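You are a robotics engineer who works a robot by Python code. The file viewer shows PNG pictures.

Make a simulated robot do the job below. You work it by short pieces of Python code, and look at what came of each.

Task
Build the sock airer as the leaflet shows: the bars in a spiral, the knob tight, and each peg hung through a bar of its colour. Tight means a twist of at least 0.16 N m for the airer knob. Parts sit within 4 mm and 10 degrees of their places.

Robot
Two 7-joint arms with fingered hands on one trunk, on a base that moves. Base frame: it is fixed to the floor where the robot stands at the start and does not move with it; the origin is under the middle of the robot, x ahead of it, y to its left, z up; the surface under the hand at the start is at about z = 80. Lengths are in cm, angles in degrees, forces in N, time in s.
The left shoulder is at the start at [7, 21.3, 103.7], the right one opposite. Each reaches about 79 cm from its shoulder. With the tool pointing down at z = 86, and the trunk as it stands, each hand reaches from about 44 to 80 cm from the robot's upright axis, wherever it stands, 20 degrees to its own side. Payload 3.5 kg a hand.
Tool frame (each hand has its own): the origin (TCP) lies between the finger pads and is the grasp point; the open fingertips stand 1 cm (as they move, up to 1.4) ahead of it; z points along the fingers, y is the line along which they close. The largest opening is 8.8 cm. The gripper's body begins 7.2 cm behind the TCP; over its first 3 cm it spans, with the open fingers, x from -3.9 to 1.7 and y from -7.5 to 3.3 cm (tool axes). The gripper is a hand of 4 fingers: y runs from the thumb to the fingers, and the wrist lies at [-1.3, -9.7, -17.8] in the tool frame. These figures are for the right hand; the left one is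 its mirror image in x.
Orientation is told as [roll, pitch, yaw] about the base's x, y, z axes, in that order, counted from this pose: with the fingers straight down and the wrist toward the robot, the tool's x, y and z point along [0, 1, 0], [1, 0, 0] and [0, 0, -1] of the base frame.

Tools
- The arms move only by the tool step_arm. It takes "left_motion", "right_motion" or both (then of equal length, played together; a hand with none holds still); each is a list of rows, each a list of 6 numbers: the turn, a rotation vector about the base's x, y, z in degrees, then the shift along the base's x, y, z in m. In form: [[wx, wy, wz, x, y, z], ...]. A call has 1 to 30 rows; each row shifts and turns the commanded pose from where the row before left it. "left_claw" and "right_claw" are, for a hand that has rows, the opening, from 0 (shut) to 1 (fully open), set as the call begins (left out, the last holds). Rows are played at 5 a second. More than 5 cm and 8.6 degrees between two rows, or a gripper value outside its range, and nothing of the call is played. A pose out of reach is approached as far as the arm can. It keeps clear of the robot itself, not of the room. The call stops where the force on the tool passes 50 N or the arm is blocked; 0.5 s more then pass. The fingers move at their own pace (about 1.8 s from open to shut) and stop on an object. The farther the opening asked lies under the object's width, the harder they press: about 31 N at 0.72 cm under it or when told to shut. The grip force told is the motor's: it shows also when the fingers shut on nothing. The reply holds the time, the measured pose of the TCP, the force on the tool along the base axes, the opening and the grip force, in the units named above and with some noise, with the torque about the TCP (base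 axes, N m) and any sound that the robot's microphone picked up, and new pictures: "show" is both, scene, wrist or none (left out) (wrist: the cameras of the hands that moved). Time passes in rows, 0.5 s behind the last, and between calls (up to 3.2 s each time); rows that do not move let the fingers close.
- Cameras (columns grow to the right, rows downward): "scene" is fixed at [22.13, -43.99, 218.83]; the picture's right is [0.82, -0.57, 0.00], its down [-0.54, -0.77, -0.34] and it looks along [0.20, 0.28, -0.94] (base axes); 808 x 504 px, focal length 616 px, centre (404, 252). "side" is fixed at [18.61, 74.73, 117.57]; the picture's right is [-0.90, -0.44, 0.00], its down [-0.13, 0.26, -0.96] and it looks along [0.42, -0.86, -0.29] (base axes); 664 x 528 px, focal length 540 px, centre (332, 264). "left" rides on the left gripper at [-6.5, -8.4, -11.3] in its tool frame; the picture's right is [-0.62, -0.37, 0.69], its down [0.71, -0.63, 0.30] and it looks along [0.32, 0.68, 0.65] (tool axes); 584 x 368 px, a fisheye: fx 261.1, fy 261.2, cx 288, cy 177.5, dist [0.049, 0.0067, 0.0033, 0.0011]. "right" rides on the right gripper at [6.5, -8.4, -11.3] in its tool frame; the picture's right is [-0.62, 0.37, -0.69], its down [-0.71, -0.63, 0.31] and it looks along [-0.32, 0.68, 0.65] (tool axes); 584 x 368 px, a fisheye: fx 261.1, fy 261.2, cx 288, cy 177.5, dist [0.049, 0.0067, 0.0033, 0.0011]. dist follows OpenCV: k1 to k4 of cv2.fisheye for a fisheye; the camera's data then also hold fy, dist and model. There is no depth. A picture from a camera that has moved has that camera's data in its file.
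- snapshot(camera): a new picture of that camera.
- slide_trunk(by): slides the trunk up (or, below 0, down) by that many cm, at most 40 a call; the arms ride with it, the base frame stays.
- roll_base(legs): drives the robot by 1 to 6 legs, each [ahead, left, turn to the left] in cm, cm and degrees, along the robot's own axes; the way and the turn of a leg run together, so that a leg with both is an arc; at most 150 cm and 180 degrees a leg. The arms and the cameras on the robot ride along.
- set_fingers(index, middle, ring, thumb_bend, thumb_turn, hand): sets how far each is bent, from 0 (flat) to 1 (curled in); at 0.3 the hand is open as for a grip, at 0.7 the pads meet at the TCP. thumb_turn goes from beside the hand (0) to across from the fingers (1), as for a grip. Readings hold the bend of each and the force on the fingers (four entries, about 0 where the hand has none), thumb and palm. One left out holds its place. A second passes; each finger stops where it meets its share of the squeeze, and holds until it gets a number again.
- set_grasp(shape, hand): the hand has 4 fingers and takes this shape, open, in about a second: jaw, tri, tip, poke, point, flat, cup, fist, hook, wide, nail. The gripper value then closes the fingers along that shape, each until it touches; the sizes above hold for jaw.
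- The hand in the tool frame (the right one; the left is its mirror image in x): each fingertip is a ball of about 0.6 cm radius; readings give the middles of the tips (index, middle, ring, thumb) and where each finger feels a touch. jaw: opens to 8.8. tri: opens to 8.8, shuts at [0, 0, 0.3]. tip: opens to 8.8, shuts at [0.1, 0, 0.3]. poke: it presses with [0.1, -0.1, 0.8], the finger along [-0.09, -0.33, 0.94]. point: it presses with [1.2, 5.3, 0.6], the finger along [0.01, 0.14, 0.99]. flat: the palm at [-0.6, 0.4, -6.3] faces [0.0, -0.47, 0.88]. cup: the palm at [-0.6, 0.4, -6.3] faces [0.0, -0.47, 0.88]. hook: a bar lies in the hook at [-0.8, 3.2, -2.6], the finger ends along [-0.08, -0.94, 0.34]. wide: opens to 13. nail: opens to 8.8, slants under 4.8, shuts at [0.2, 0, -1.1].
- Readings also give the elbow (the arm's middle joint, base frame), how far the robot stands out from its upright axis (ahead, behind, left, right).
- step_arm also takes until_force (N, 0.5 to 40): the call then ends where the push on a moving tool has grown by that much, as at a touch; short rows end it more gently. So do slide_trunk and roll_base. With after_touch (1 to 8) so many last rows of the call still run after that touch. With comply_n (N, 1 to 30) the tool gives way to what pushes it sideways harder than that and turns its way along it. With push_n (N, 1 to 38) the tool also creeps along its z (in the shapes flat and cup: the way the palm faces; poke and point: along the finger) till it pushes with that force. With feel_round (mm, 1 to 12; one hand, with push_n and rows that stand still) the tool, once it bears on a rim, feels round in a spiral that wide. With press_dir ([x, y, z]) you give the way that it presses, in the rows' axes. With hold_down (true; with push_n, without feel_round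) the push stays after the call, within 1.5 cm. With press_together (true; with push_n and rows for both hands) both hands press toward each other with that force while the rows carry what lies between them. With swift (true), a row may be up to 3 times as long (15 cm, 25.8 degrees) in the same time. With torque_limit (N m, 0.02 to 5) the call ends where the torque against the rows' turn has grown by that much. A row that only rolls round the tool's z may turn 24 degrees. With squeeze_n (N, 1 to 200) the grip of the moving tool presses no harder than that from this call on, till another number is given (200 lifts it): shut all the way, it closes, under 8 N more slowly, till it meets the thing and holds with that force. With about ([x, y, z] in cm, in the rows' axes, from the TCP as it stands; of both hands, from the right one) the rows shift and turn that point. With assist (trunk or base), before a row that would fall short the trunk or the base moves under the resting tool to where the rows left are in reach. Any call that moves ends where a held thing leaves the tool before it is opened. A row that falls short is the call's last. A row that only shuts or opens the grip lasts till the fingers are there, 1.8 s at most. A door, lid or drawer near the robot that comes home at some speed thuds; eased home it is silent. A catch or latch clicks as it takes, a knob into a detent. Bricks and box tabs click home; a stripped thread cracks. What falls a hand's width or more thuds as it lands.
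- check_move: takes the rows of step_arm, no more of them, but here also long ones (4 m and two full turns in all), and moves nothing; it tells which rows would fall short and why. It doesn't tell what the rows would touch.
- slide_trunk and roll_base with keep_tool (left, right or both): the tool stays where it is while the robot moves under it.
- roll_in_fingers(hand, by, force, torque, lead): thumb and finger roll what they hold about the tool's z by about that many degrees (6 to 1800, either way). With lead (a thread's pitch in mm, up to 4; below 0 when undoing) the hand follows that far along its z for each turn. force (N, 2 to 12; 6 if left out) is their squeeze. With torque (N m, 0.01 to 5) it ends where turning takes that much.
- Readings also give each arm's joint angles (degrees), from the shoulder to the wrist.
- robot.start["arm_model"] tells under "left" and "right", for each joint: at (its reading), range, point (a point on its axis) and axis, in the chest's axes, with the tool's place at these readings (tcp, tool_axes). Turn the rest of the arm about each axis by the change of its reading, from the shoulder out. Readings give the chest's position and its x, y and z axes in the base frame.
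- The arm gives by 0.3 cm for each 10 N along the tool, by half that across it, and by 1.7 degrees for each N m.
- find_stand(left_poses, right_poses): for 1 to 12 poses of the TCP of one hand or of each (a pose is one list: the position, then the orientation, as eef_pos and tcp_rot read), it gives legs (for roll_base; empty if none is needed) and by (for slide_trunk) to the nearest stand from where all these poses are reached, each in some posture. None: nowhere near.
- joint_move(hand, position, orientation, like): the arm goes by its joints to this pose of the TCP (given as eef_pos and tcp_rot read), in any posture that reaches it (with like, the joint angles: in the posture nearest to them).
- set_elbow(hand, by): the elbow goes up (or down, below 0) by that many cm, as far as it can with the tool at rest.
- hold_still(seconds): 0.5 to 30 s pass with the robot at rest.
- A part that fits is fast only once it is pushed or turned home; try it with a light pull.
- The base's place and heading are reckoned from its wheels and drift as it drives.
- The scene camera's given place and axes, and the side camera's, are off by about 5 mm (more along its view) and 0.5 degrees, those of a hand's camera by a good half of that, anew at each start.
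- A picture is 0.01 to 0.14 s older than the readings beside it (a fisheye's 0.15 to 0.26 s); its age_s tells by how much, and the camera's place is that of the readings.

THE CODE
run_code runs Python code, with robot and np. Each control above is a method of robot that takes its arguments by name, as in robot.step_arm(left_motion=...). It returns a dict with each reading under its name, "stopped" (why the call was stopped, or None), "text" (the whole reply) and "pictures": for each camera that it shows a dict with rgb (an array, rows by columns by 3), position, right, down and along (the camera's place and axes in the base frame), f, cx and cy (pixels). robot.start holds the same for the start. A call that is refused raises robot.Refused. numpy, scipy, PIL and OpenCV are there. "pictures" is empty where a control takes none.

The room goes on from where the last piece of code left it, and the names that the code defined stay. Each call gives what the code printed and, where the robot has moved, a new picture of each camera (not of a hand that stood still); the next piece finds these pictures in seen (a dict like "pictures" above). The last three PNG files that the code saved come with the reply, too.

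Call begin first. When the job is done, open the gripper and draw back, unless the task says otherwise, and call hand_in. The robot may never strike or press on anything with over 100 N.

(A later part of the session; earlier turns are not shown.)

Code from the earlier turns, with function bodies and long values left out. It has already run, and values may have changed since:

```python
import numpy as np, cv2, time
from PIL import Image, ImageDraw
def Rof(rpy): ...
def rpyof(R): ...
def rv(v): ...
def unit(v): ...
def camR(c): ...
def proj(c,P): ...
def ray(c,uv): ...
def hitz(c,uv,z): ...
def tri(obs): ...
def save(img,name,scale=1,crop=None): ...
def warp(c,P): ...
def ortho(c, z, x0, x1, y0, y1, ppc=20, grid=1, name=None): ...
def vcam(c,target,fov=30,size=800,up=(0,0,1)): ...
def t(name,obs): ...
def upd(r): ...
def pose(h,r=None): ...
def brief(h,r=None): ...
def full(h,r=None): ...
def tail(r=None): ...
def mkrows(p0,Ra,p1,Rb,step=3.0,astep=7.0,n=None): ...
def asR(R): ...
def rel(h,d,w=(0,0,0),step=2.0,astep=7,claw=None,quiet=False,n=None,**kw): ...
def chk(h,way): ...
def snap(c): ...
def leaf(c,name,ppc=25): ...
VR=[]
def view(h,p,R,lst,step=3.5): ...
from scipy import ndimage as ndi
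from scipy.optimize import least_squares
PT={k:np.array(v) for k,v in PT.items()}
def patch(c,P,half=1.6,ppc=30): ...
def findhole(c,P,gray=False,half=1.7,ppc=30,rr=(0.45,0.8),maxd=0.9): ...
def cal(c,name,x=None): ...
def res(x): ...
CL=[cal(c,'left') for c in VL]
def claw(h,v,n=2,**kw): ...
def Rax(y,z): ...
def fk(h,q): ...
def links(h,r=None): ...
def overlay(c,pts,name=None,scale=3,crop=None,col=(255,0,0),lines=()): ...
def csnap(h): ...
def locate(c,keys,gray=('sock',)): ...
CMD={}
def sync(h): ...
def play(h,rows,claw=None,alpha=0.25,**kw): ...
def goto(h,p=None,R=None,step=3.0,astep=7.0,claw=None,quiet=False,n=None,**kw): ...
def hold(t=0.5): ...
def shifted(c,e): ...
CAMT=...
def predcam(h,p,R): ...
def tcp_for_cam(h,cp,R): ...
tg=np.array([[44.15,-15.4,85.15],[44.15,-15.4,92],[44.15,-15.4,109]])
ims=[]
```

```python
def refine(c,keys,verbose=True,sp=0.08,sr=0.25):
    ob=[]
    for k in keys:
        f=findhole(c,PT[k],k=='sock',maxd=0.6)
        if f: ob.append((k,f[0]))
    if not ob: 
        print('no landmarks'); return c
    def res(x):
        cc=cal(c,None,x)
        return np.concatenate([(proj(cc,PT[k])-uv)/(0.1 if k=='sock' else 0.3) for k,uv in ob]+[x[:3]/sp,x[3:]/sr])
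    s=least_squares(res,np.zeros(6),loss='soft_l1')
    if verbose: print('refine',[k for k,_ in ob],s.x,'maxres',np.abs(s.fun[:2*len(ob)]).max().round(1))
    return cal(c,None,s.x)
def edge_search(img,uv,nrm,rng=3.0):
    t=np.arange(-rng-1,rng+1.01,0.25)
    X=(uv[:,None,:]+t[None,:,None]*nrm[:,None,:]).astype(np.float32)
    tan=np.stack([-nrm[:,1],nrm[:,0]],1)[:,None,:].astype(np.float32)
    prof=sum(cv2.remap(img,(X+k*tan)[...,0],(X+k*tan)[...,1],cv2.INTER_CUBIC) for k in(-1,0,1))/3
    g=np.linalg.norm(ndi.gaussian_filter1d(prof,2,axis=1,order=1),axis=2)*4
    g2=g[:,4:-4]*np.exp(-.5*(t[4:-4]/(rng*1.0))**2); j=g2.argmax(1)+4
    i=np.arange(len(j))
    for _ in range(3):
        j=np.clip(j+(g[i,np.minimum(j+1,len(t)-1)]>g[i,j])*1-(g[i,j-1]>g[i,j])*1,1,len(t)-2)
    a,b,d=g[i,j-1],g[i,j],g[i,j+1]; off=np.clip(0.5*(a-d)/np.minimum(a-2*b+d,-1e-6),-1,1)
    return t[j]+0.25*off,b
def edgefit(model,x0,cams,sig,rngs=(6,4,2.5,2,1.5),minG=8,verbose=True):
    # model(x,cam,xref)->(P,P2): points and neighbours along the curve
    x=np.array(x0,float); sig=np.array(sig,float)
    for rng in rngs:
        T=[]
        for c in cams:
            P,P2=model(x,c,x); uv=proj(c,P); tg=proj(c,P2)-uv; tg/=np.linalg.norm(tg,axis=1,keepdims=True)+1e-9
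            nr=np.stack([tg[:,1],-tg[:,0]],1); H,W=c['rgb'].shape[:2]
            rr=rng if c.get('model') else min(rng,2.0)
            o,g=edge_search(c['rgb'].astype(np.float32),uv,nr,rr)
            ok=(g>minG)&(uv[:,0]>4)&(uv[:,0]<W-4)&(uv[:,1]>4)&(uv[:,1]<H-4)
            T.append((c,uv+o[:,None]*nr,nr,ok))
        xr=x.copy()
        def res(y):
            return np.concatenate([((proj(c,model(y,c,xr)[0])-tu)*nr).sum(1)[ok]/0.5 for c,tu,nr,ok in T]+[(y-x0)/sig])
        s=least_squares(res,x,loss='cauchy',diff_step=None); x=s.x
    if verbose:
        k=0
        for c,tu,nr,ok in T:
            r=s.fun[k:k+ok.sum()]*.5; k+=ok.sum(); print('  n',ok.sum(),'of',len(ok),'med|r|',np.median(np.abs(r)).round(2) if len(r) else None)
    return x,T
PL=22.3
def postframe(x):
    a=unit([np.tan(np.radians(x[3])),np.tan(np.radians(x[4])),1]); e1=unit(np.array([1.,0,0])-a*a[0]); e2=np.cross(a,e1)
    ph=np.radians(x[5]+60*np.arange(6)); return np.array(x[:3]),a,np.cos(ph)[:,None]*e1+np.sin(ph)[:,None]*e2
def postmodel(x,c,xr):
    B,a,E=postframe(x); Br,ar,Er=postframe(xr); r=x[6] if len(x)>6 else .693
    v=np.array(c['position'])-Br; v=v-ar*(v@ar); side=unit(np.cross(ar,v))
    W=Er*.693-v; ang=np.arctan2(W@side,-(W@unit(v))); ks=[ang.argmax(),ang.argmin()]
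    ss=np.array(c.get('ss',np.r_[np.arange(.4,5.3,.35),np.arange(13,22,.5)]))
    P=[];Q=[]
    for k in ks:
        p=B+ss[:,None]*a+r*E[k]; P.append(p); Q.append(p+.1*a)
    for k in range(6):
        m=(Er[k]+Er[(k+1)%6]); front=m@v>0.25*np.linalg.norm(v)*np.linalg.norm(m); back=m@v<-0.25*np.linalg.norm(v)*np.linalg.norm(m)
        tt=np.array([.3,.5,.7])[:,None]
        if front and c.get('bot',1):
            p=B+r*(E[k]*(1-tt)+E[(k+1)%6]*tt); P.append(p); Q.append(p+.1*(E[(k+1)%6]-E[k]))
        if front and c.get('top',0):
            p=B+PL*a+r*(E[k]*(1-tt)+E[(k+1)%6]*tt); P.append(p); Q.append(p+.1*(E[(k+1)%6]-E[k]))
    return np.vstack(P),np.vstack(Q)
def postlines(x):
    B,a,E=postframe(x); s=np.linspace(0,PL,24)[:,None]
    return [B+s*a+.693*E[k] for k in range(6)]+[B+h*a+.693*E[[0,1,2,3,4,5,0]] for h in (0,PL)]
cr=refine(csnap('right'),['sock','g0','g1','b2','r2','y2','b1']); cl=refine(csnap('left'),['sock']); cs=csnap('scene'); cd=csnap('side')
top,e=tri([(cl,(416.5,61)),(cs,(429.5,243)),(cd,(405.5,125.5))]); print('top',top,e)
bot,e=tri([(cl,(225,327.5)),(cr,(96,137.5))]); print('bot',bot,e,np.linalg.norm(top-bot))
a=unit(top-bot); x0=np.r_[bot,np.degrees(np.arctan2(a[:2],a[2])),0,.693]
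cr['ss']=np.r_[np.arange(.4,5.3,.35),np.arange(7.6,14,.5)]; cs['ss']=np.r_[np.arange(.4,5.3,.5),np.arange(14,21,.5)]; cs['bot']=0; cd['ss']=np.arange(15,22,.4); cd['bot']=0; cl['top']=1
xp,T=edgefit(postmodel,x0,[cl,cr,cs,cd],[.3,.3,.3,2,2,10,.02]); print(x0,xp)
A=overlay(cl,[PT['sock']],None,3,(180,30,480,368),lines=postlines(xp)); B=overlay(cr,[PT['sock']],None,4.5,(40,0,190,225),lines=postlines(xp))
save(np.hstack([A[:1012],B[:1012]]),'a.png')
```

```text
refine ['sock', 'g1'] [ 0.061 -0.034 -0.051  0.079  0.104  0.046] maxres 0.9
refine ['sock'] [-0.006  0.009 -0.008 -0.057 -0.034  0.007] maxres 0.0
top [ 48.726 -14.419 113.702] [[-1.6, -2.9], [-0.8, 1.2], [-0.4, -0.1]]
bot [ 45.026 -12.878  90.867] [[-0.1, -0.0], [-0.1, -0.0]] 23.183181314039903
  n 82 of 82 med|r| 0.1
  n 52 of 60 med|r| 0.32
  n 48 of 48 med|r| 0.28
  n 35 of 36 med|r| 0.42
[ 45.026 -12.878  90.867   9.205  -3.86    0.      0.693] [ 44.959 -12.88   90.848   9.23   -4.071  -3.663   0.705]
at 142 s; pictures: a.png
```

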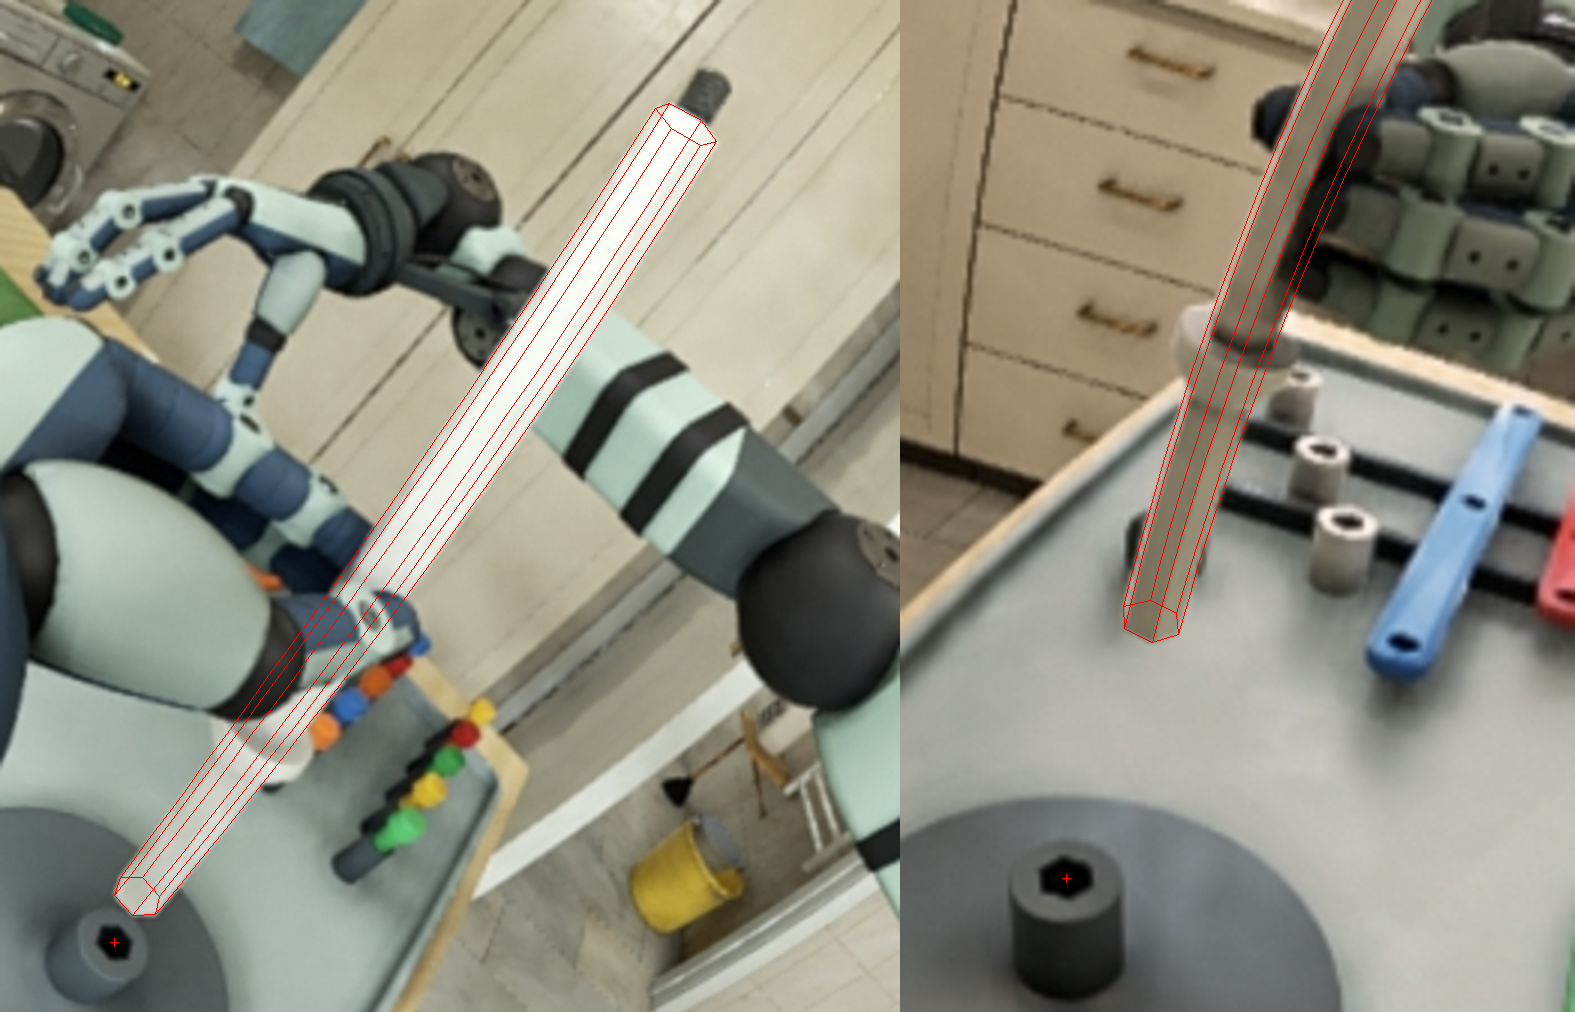

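```python
def post_to(xp,Bt,phase=0.0,**kw):
    B,a,E=postframe(xp); F=np.array([E[0],np.cross(a,E[0]),a]).T; G=rv([0,0,phase]); dR=G@F.T
    p,R=CMD['left']; pn=np.array(Bt)+dR@(p-B)
    return goto('left',pn,dR@R,**kw)
def meas_post(x0,sig=[.3,.3,.3,2,2,10,.02],rngs=(6,4,2.5,2,1.5),name='a.png'):
    global cl,cr,cs,cd
    cr=refine(csnap('right'),['sock','g0','g1','b2','r2','y2','b1']); cl=refine(csnap('left'),['sock']); cs=csnap('scene'); cd=csnap('side')
    cr['ss']=np.r_[np.arange(.4,5.3,.25),np.arange(7.6,8.4,.4),np.arange(13,21,.5)]; cs['ss']=np.r_[np.arange(.4,5.3,.5),np.arange(14,21,.5)]; cs['bot']=0; cd['ss']=np.arange(15,22,.4); cd['bot']=0; cl['top']=1
    xp,T=edgefit(postmodel,x0,[cl,cr,cs],sig,rngs); print(xp)
    show_post(xp,name); return xp
def sockline(z=None): return [PT['sock']+0.727*np.array([[np.cos(a),np.sin(a),0] for a in np.radians(np.arange(0,361,60))])]
def show_post(xp,name):
    ims=[]
    for c in (cl,cr):
        v=vcam(c,PT['sock']+[0,0,1],np.degrees(2*np.arctan(3/np.linalg.norm(c['position']-PT['sock']))),600)
        ims.append(np.vstack([v['rgb'],overlay(v,[],None,1,lines=postlines(xp)+sockline())]))
    save(np.hstack(ims),name)
post_to(xp,PT['sock']+[0,0,1.2],step=1.0,astep=2,until_force=3); links('left')
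goto('right',[58.5,-21,90],[26,-19,62],step=2,until_force=5); links('right'); hold(1)
xp=meas_post(np.r_[PT['sock']+[0,0,1.2],0,0,0,.7])
```

```text
left pos [44.24, -14.5, 97.57] rot [-88.8, -9.7, -26.5] F [-0.2, 0.0, -1.0] T [0.0, -0.03, -0.02] gap 0.45 gf 19.9 stop: None
left q [94.2, 24.9, 62.3, 103.3, -31.1, -2.9, -10.5] elbow [ 35.1  31.3 104.3] j5 [42.  12.5 94.5] j6 [43.7  5.5 95.1] j7 [44.6  0.1 95.6] tcp [ 44.1 -14.7  97.6]
right pos [58.48, -20.88, 90.15] rot [26.4, -19.2, 61.7] F [0.8, -0.3, 0.8] T [0.01, 0.0, 0.01] gap 8.77 gf 0.0 stop: None
right q [103.9, 38.4, 42.8, 51.2, -31.2, -72.4, -45.5] elbow [ 31.3 -38.2 107.4] j5 [ 52.7 -40.  100.9] j6 [ 59.5 -37.7 101.6] j7 [ 59.9 -32.8  99. ] tcp [ 58.3 -20.8  90.3]
refine ['sock', 'g0', 'g1', 'y2'] [ 0.021 -0.001 -0.042 -0.235  0.101 -0.064] maxres 0.5
no landmarks
  n 79 of 82 med|r| 0.17
  n 47 of 84 med|r| 0.37
  n 48 of 48 med|r| 0.77
[ 44.373 -15.402  86.406  -0.392   0.558   4.131   0.684]
at 150 s; pictures: scene, right, left, side, a.png
```

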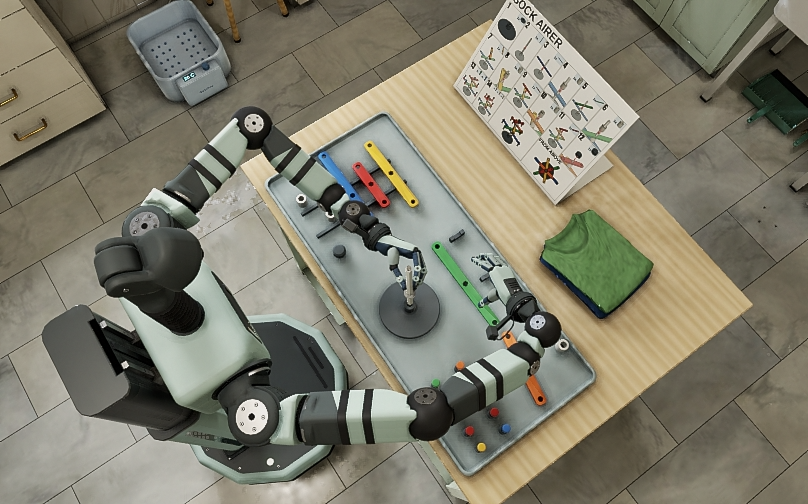

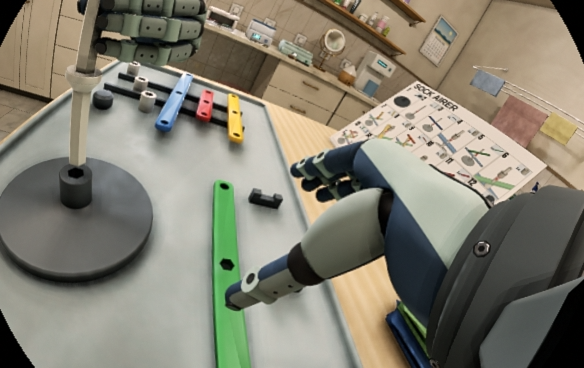

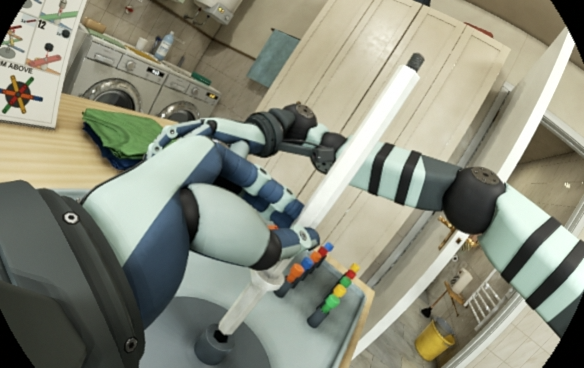

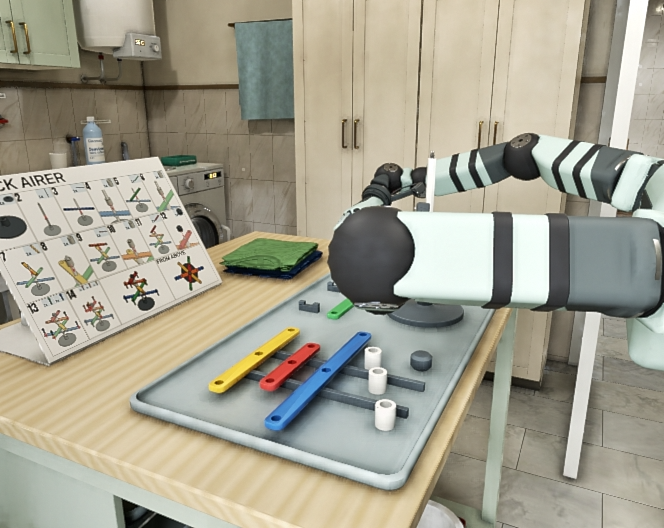

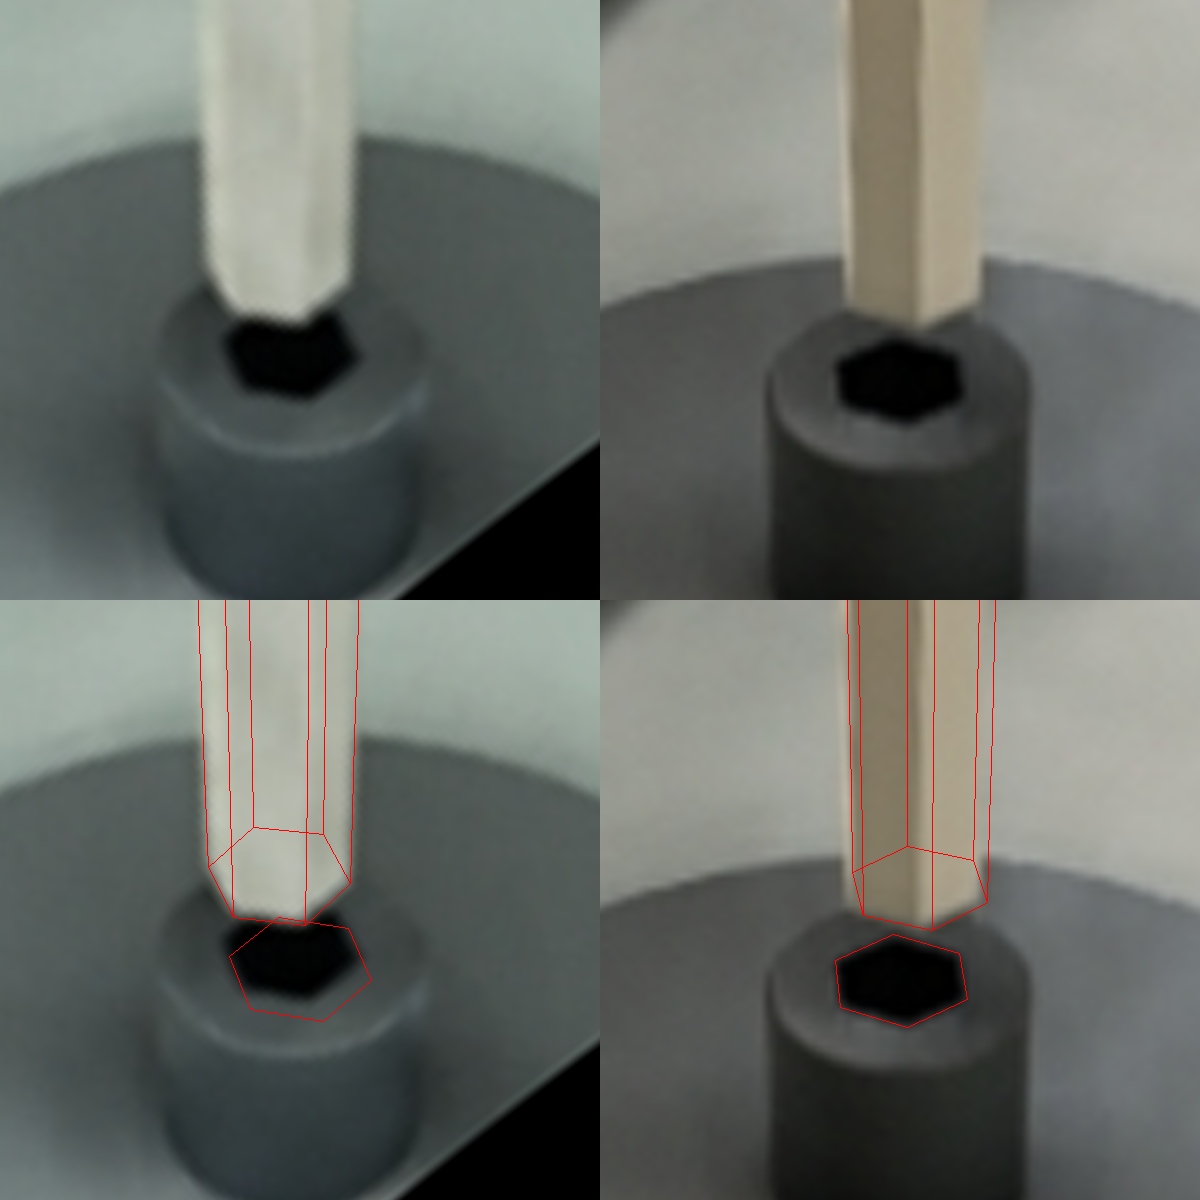

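```python
def twoviews(P,half=2.0,name='a.png',cams=None,size=700,lines=()):
    ims=[];out=[]
    for h in cams or ('left','right'):
        c=csnap(h); v=vcam(c,P,np.degrees(2*np.arctan(half/np.linalg.norm(c['position']-P))),size)
        im=Image.fromarray(overlay(v,[],None,1,lines=lines)); d=ImageDraw.Draw(im)
        for u in range(0,size,50):
            d.line([u,size-8,u,size],fill=(255,255,0)); d.text((u+1,size-20),str(u),fill=(255,255,0)); d.line([0,u,8,u],fill=(255,255,0)); d.text((10,u),str(u),fill=(255,255,0))
        ims.append(np.array(im)); out.append(v); print(h,'right',v['right'].round(2),'down',v['down'].round(2),'px/cm',size/2/half)
    save(np.hstack(ims),name); return out
rel('left',[-0.11,-0.05,-0.85],step=0.3,until_force=2); hold(1)
vs=twoviews(PT['sock'])
```

```text
left pos [44.27, -14.76, 96.7] rot [-88.9, -9.7, -26.5] F [0.3, 1.0, -0.6] T [0.03, -0.03, 0.01] gap 0.47 gf 20.4 stop: None
left right [-0.97 -0.23  0.  ] down [-0.17  0.72 -0.68] px/cm 175.0
right right [ 0.91  0.42 -0.  ] down [ 0.27 -0.58 -0.77] px/cm 175.0
at 152 s; pictures: scene, left, side, a.png
```

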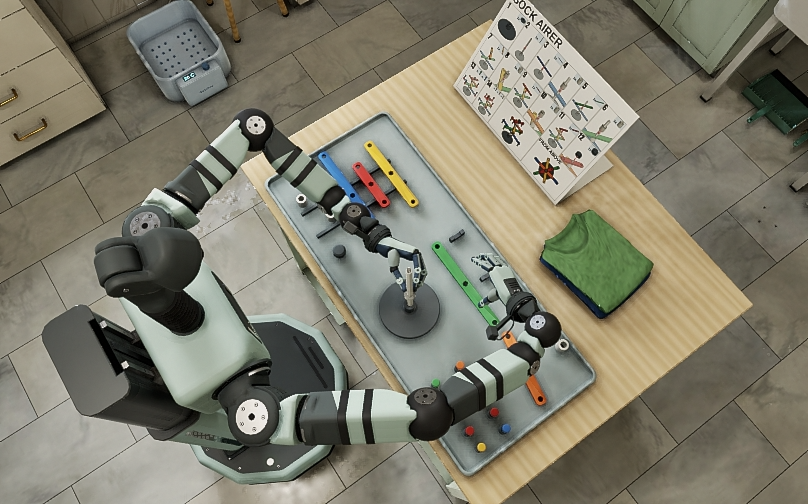

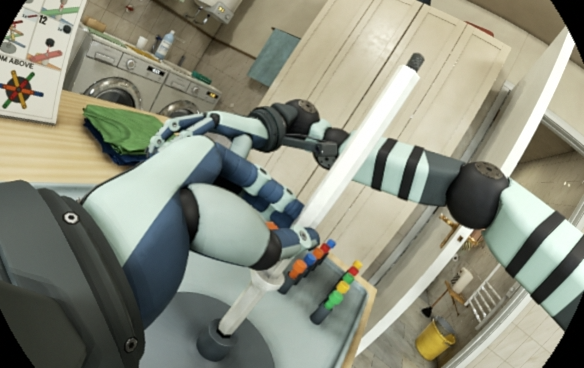

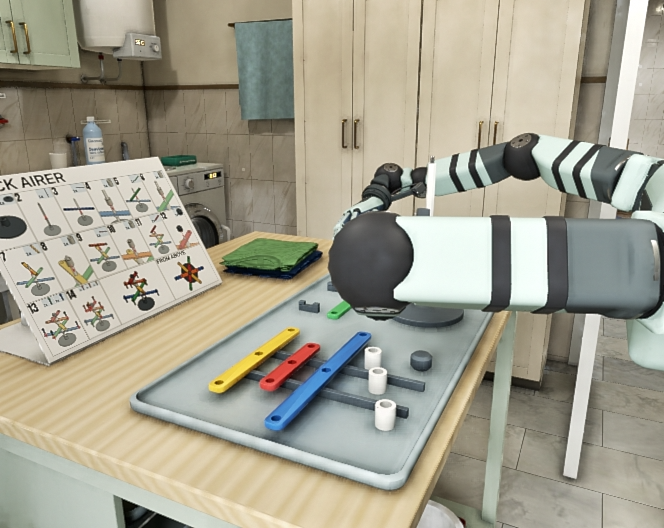

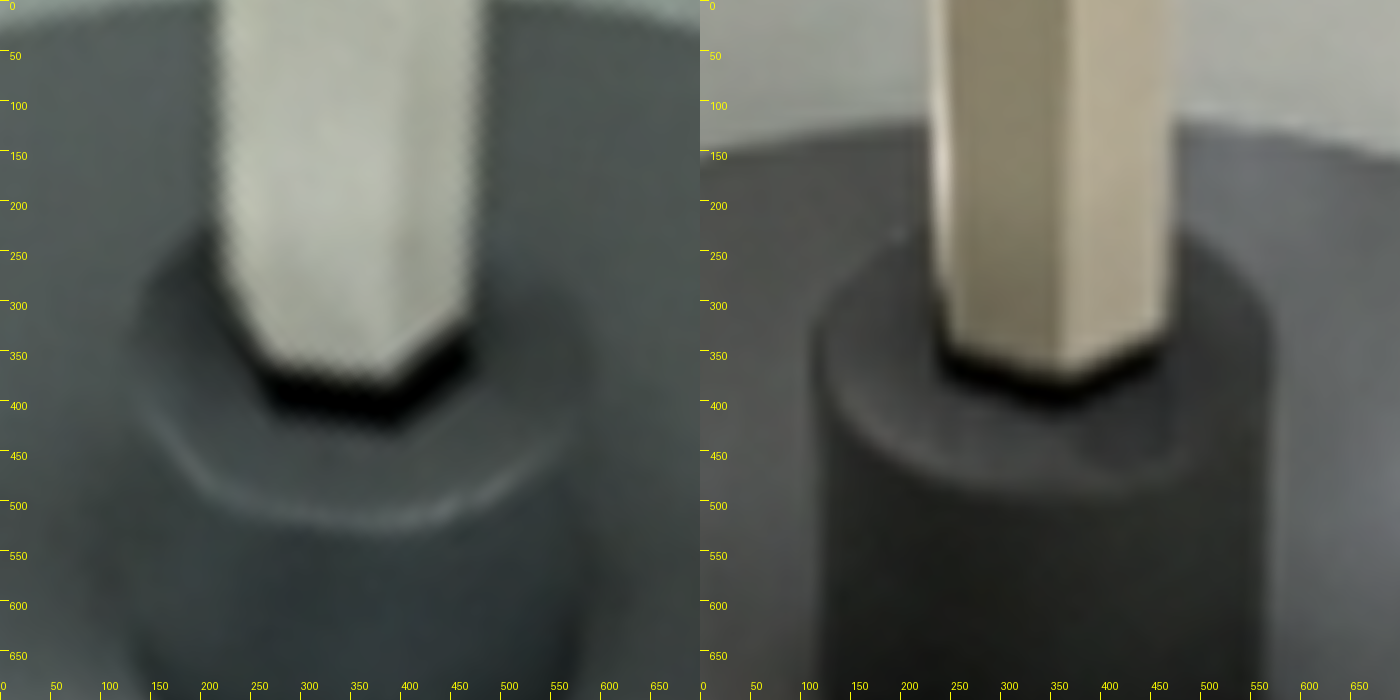

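```python
rel('left',[-0.095,0.06,-0.18],n=2,until_force=2); hold(1)
vs=twoviews(PT['sock'])
```

```text
left pos [44.17, -14.69, 96.58] rot [-88.9, -9.7, -26.5] F [-0.1, -0.1, -0.5] T [0.0, -0.03, -0.02] gap 0.47 gf 20.1 stop: None
left right [-0.97 -0.23  0.  ] down [-0.17  0.71 -0.68] px/cm 175.0
right right [ 0.91  0.42 -0.  ] down [ 0.27 -0.58 -0.77] px/cm 175.0
at 154 s; pictures: scene, side, a.png
```

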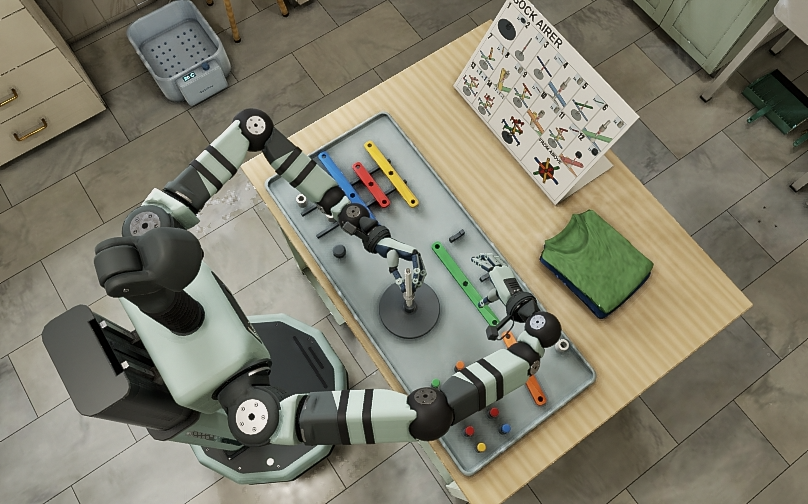

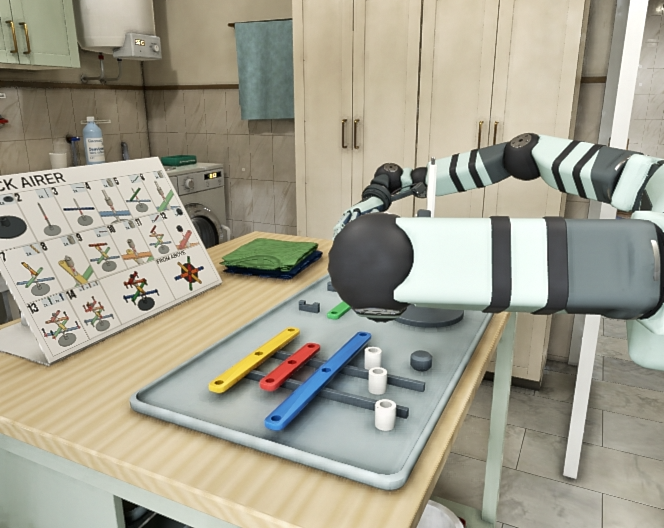

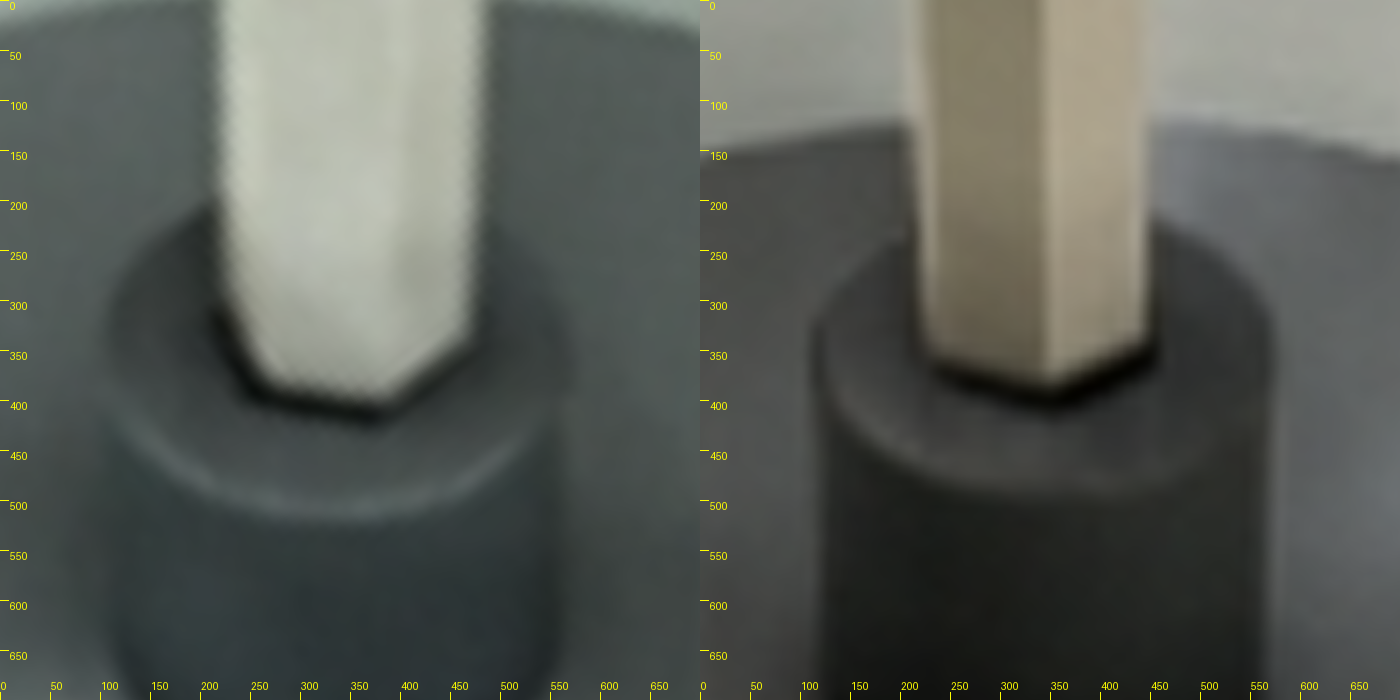

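```python
r=play('left',[[0,0,0,0.00035,0,-0.0003]]+[[0,0,0,0,0,-0.0007]]*8,until_force=2); brief('left'); r=hold(1); print(r['left_mean force'],r['left_ft_torque'])
vs=twoviews(PT['sock'])
```

```text
left pos [44.05, -14.66, 95.98] rot [-88.9, -9.7, -26.5] F [0.2, -0.4, -0.3] T [0.01, 0.01, 0.01] gap 0.47 gf 19.5 stop: None
[0.04, 0.16, -0.89] [0.03, 0.0, 0.02]
left right [-0.97 -0.24  0.  ] down [-0.17  0.7  -0.69] px/cm 175.0
right right [ 0.91  0.42 -0.  ] down [ 0.27 -0.58 -0.77] px/cm 175.0
at 157 s; pictures: scene, left, side, a.png
```

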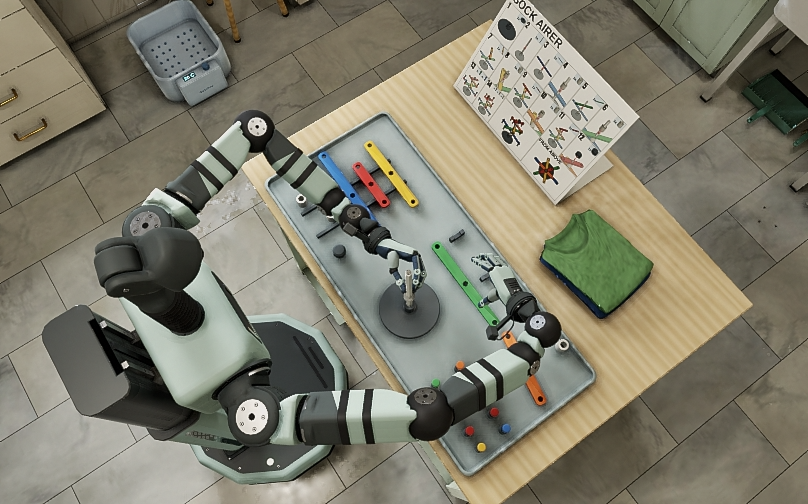

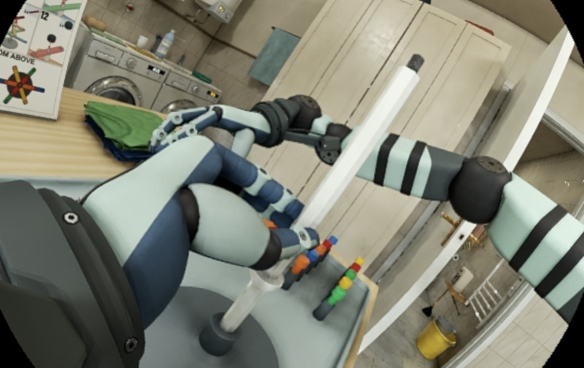

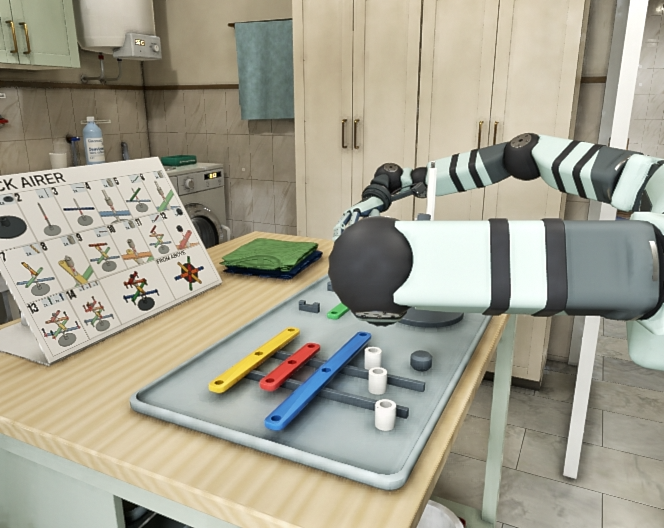

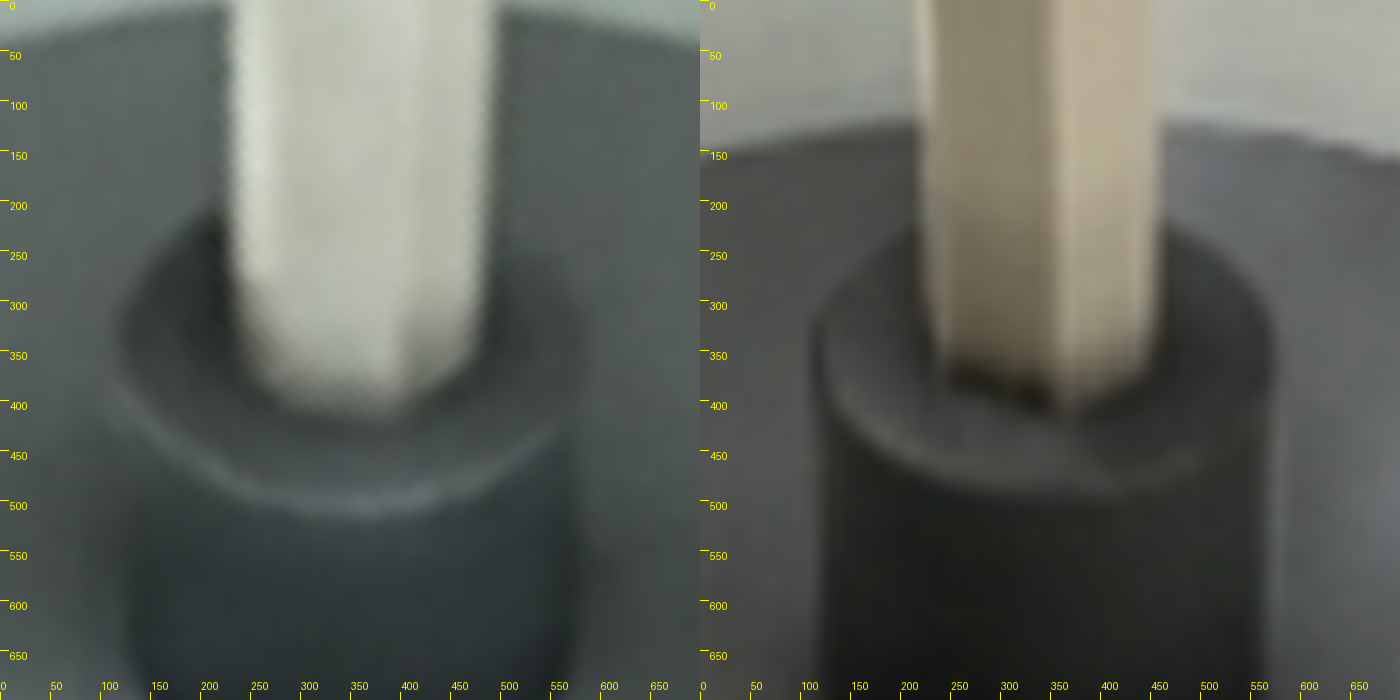

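```python
r=rel('left',[0,0,-2.0],step=0.2,until_force=4); r=hold(1); print(r['left_mean force'],r['left_ft_torque']); links('left')
if not r['stopped'] and r['left_mean force'][2]<1.5:
    r=rel('left',[0,0,-2.4],step=0.15,until_force=4); tail(); r=hold(1); print(r['left_mean force'],r['left_ft_torque']); links('left'); full('left')
```

```text
left pos [44.12, -14.75, 93.94] rot [-88.9, -9.7, -26.5] F [0.4, 0.1, 1.2] T [0.03, 0.0, -0.02] gap 0.47 gf 20.2 stop: None
[0.16, 0.19, -0.33] [0.05, -0.01, -0.02]
left q [89.7, 23.5, 60.3, 100.7, -34.1, -4.4, -13.9] elbow [ 35.2  30.7 102.1] j5 [41.7 12.4 90.9] j6 [43.6  5.4 91.5] j7 [44.5  0.  92. ] tcp [ 44.  -14.7  94.1]
left pos [44.26, -14.83, 93.42] rot [-89.0, -9.6, -26.5] F [2.0, -1.3, -0.2] T [0.03, 0.07, 0.02] gap 0.53 gf 20.1 stop: stopped in row 7 (left hand): the force on the tool changed by as much as was asked; the commanded pose now lies on the row's line, as far along as the tool got
left joints allow a turn about the tool's z of: [70.0, -170.0] | heard: snap | stopped in row 7 (left hand): the force on the tool changed by as much as was asked; the commanded pose now lies on the row's line, as far along as the tool got
[1.85, -1.0, 1.34] [0.04, 0.02, 0.02]
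left q [89.0, 23.1, 59.9, 100.1, -34.6, -4.6, -14.3] elbow [ 35.3  30.5 101.7] j5 [41.7 12.3 90.4] j6 [43.6  5.3 90.9] j7 [44.5 -0.1 91.4] tcp [ 44.  -14.8  93.5]
left pos [44.26, -14.82, 93.43] rot [-88.9, -9.6, -26.5] F [1.6, -0.8, 2.1] T [0.04, 0.02, 0.02] gap 0.52 gf 20.3 stop: None
   bend [0.66, 0.68, 0.7, 0.67, 1.0] ff [14.8, 3.3, 1.6, 0.0, 17.4, 0.0] tips [[-0.26, 0.93, 0.4], [0.98, 0.9, 0.26], [2.44, 0.54, 0.11], [0.18, -0.96, 0.31]] q [89.0, 23.1, 59.9, 100.1, -34.6, -4.6, -14.3] elbow [35.04, 30.56, 101.85]
at 164 s; pictures: scene, left, side
```

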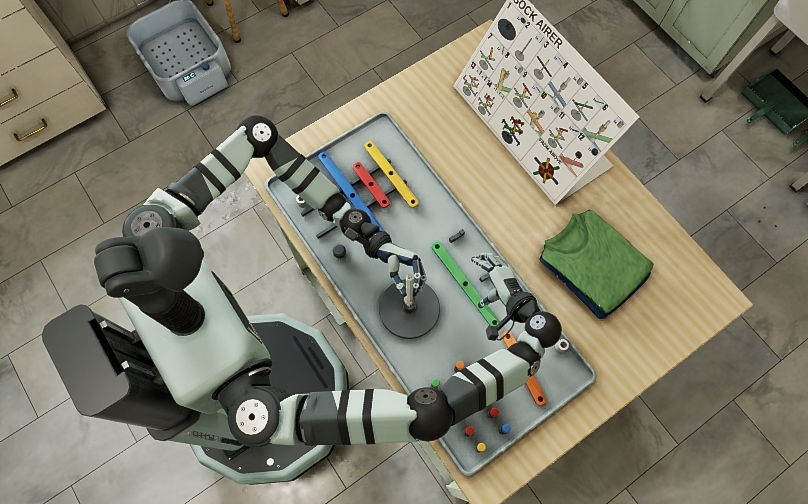

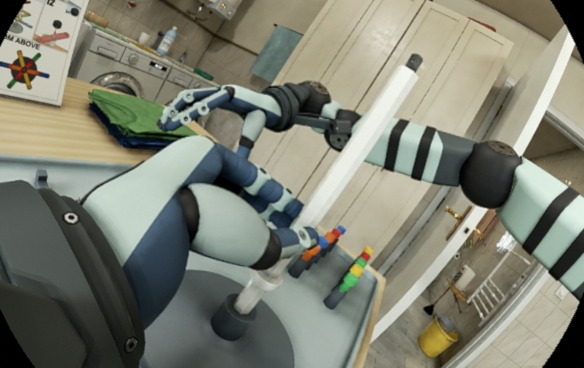

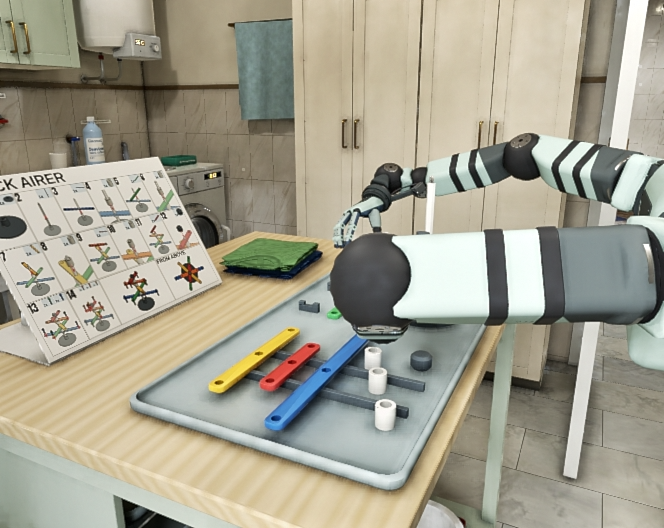

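```python
r=rel('left',[0,0,-0.6],step=0.08,until_force=5); tail(); r=hold(1); print(r['left_mean force'],r['left_eef_pos'])
rel('left',[0,0,0.2],n=2)
claw('left',0.5,n=3); full('left')
p,R=CMD['left']; goto('left',p-6*R[:,2]+[0,0,1],None,step=1.5,until_force=4)
goto('left',[48,2,104],[-45,0,-20],step=2.5)
goto('left',[52,12,102],[0,0,0],step=2.5); links('left'); tail()
```

```text
left pos [44.28, -14.84, 93.41] rot [-89.1, -10.0, -26.5] F [-0.3, -2.1, 1.5] T [0.0, 0.0, 0.04] gap 0.52 gf 20.4 stop: stopped in row 6 (left hand): the force on the tool changed by as much as was asked; the commanded pose now lies on the row's line, as far along as the tool got
left joints allow a turn about the tool's z of: [70.0, -170.0] | stopped in row 6 (left hand): the force on the tool changed by as much as was asked; the commanded pose now lies on the row's line, as far along as the tool got
[0.98, -1.77, 2.31] [44.28, -14.83, 93.4]
left pos [44.28, -14.83, 93.44] rot [-89.0, -9.8, -26.5] F [1.3, -1.5, -0.8] T [0.02, 0.05, 0.03] gap 0.52 gf 20.0 stop: None
left pos [44.06, -14.81, 93.58] rot [-89.1, -10.0, -26.4] F [0.2, 0.6, 0.5] T [0.02, 0.0, -0.01] gap 4.25 gf 0.1 stop: None
   bend [0.5, 0.5, 0.5, 0.51, 1.0] ff [0.1, 0.0, 0.0, 0.0, 0.1, 0.0] tips [[-0.51, 2.8, 0.32], [0.95, 2.78, 0.27], [2.27, 2.75, -0.01], [0.05, -2.86, 0.28]] q [89.0, 23.0, 59.9, 100.1, -34.8, -4.7, -14.3] elbow [35.24, 30.35, 101.7]
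left pos [46.87, -9.25, 94.7] rot [-89.1, -10.0, -26.4] F [0.2, -0.3, -0.4] T [0.01, 0.02, 0.03] gap 4.25 gf 0.1 stop: None
left pos [47.66, 2.18, 103.94] rot [-44.9, 0.3, -19.8] F [-0.9, -0.1, -0.6] T [0.03, 0.0, 0.04] gap 4.25 gf 0.1 stop: None
left pos [51.83, 11.92, 101.93] rot [0.3, 0.1, 0.1] F [0.2, 0.0, 0.4] T [0.01, 0.02, -0.02] gap 4.25 gf 0.1 stop: None
left q [159.4, 14.6, 37.6, 106.3, 41.5, -19.3, -4.7] elbow [ 19.5  26.8 130. ] j5 [ 35.9  12.9 123.8] j6 [ 41.9  13.2 119.8] j7 [ 45.3  13.2 115.4] tcp [ 51.7  12.  102.1]
left joints allow a turn about the tool's z of: [150.0, -60.0]
at 176 s; pictures: scene, left, side
```

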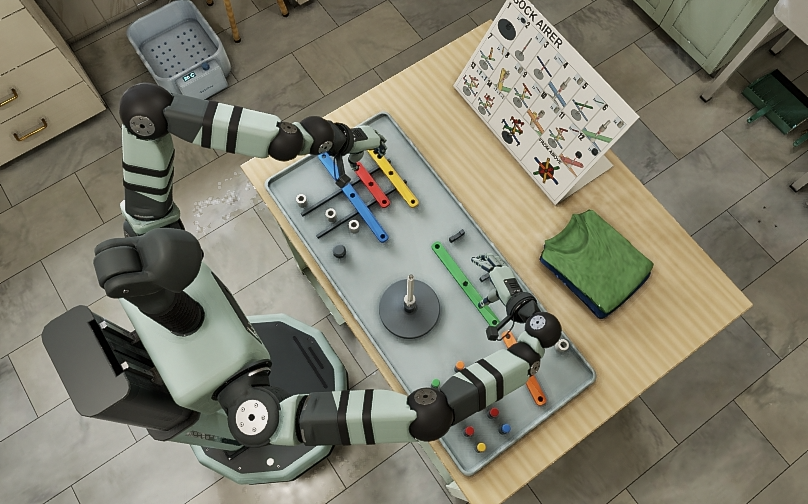

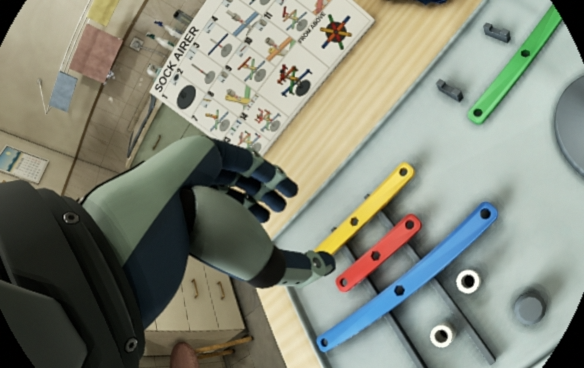

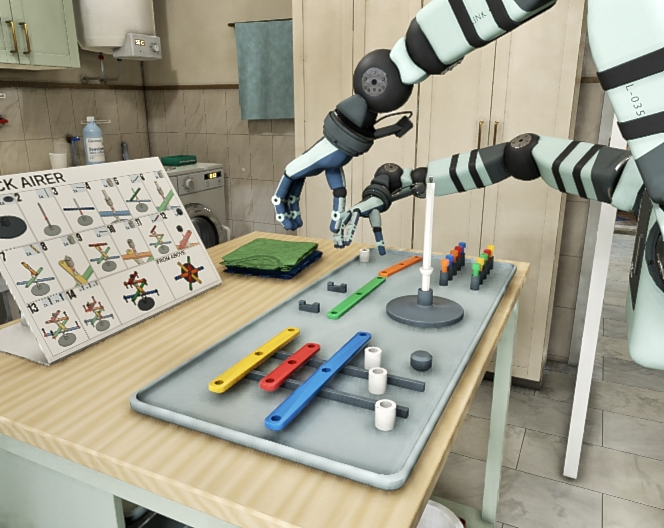

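```python
goto('right',[60,-30,98],[5,-5,35],step=2.5); links('right')
r=upd(robot.slide_trunk(by=12)); tail(); sync('left'); sync('right'); brief('left'); brief('right'); print(r['robot x, y, heading'],r['chest position'])
c=CL[2]; c=refine(c,['b1','b2','r1','r2','y1','y2'])
A=ortho(c,82.47,44,62,0,24,45,1)
save(A,'a.png')
c=refine(CL[3],['b1','b2','r1','r2','y1','y2'])
A=ortho(c,82.47,34,52,0,26,42,1)
save(A,'b.png')
```

```text
right pos [59.88, -29.87, 98.1] rot [5.3, -5.4, 34.7] F [0.8, -0.4, -0.1] T [0.01, 0.02, -0.01] gap 8.77 gf 0.1 stop: None
right q [145.4, 30.9, 1.9, 77.4, -15.1, -42.1, -43.2] elbow [ 23.8 -36.5 122.8] j5 [ 45.  -39.8 116.6] j6 [ 51.9 -38.8 114.7] j7 [ 54.8 -36.3 110.7] tcp [ 59.6 -29.9  98.1]

left pos [51.92, 11.83, 113.87] rot [0.3, 0.1, 0.1] F [-0.3, 0.6, -0.1] T [0.0, -0.02, 0.0] gap 4.25 gf 0.1 stop: None
right pos [59.87, -29.95, 110.1] rot [5.4, -5.4, 35.0] F [1.1, -0.8, -0.4] T [-0.01, 0.03, 0.01] gap 8.77 gf 0.0 stop: None
[-0.28, 0.15, -0.0] [0.35, -0.06, 115.56]
refine ['b1', 'b2', 'r1', 'r2', 'y1', 'y2'] [ 0.004 -0.008  0.001  0.003  0.061 -0.075] maxres 0.5
refine ['b1', 'r1', 'r2', 'y1'] [-0.026 -0.014 -0.033  0.065 -0.129  0.058] maxres 1.1
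at 179 s; pictures: scene, right, left, side, a.png, b.png
```

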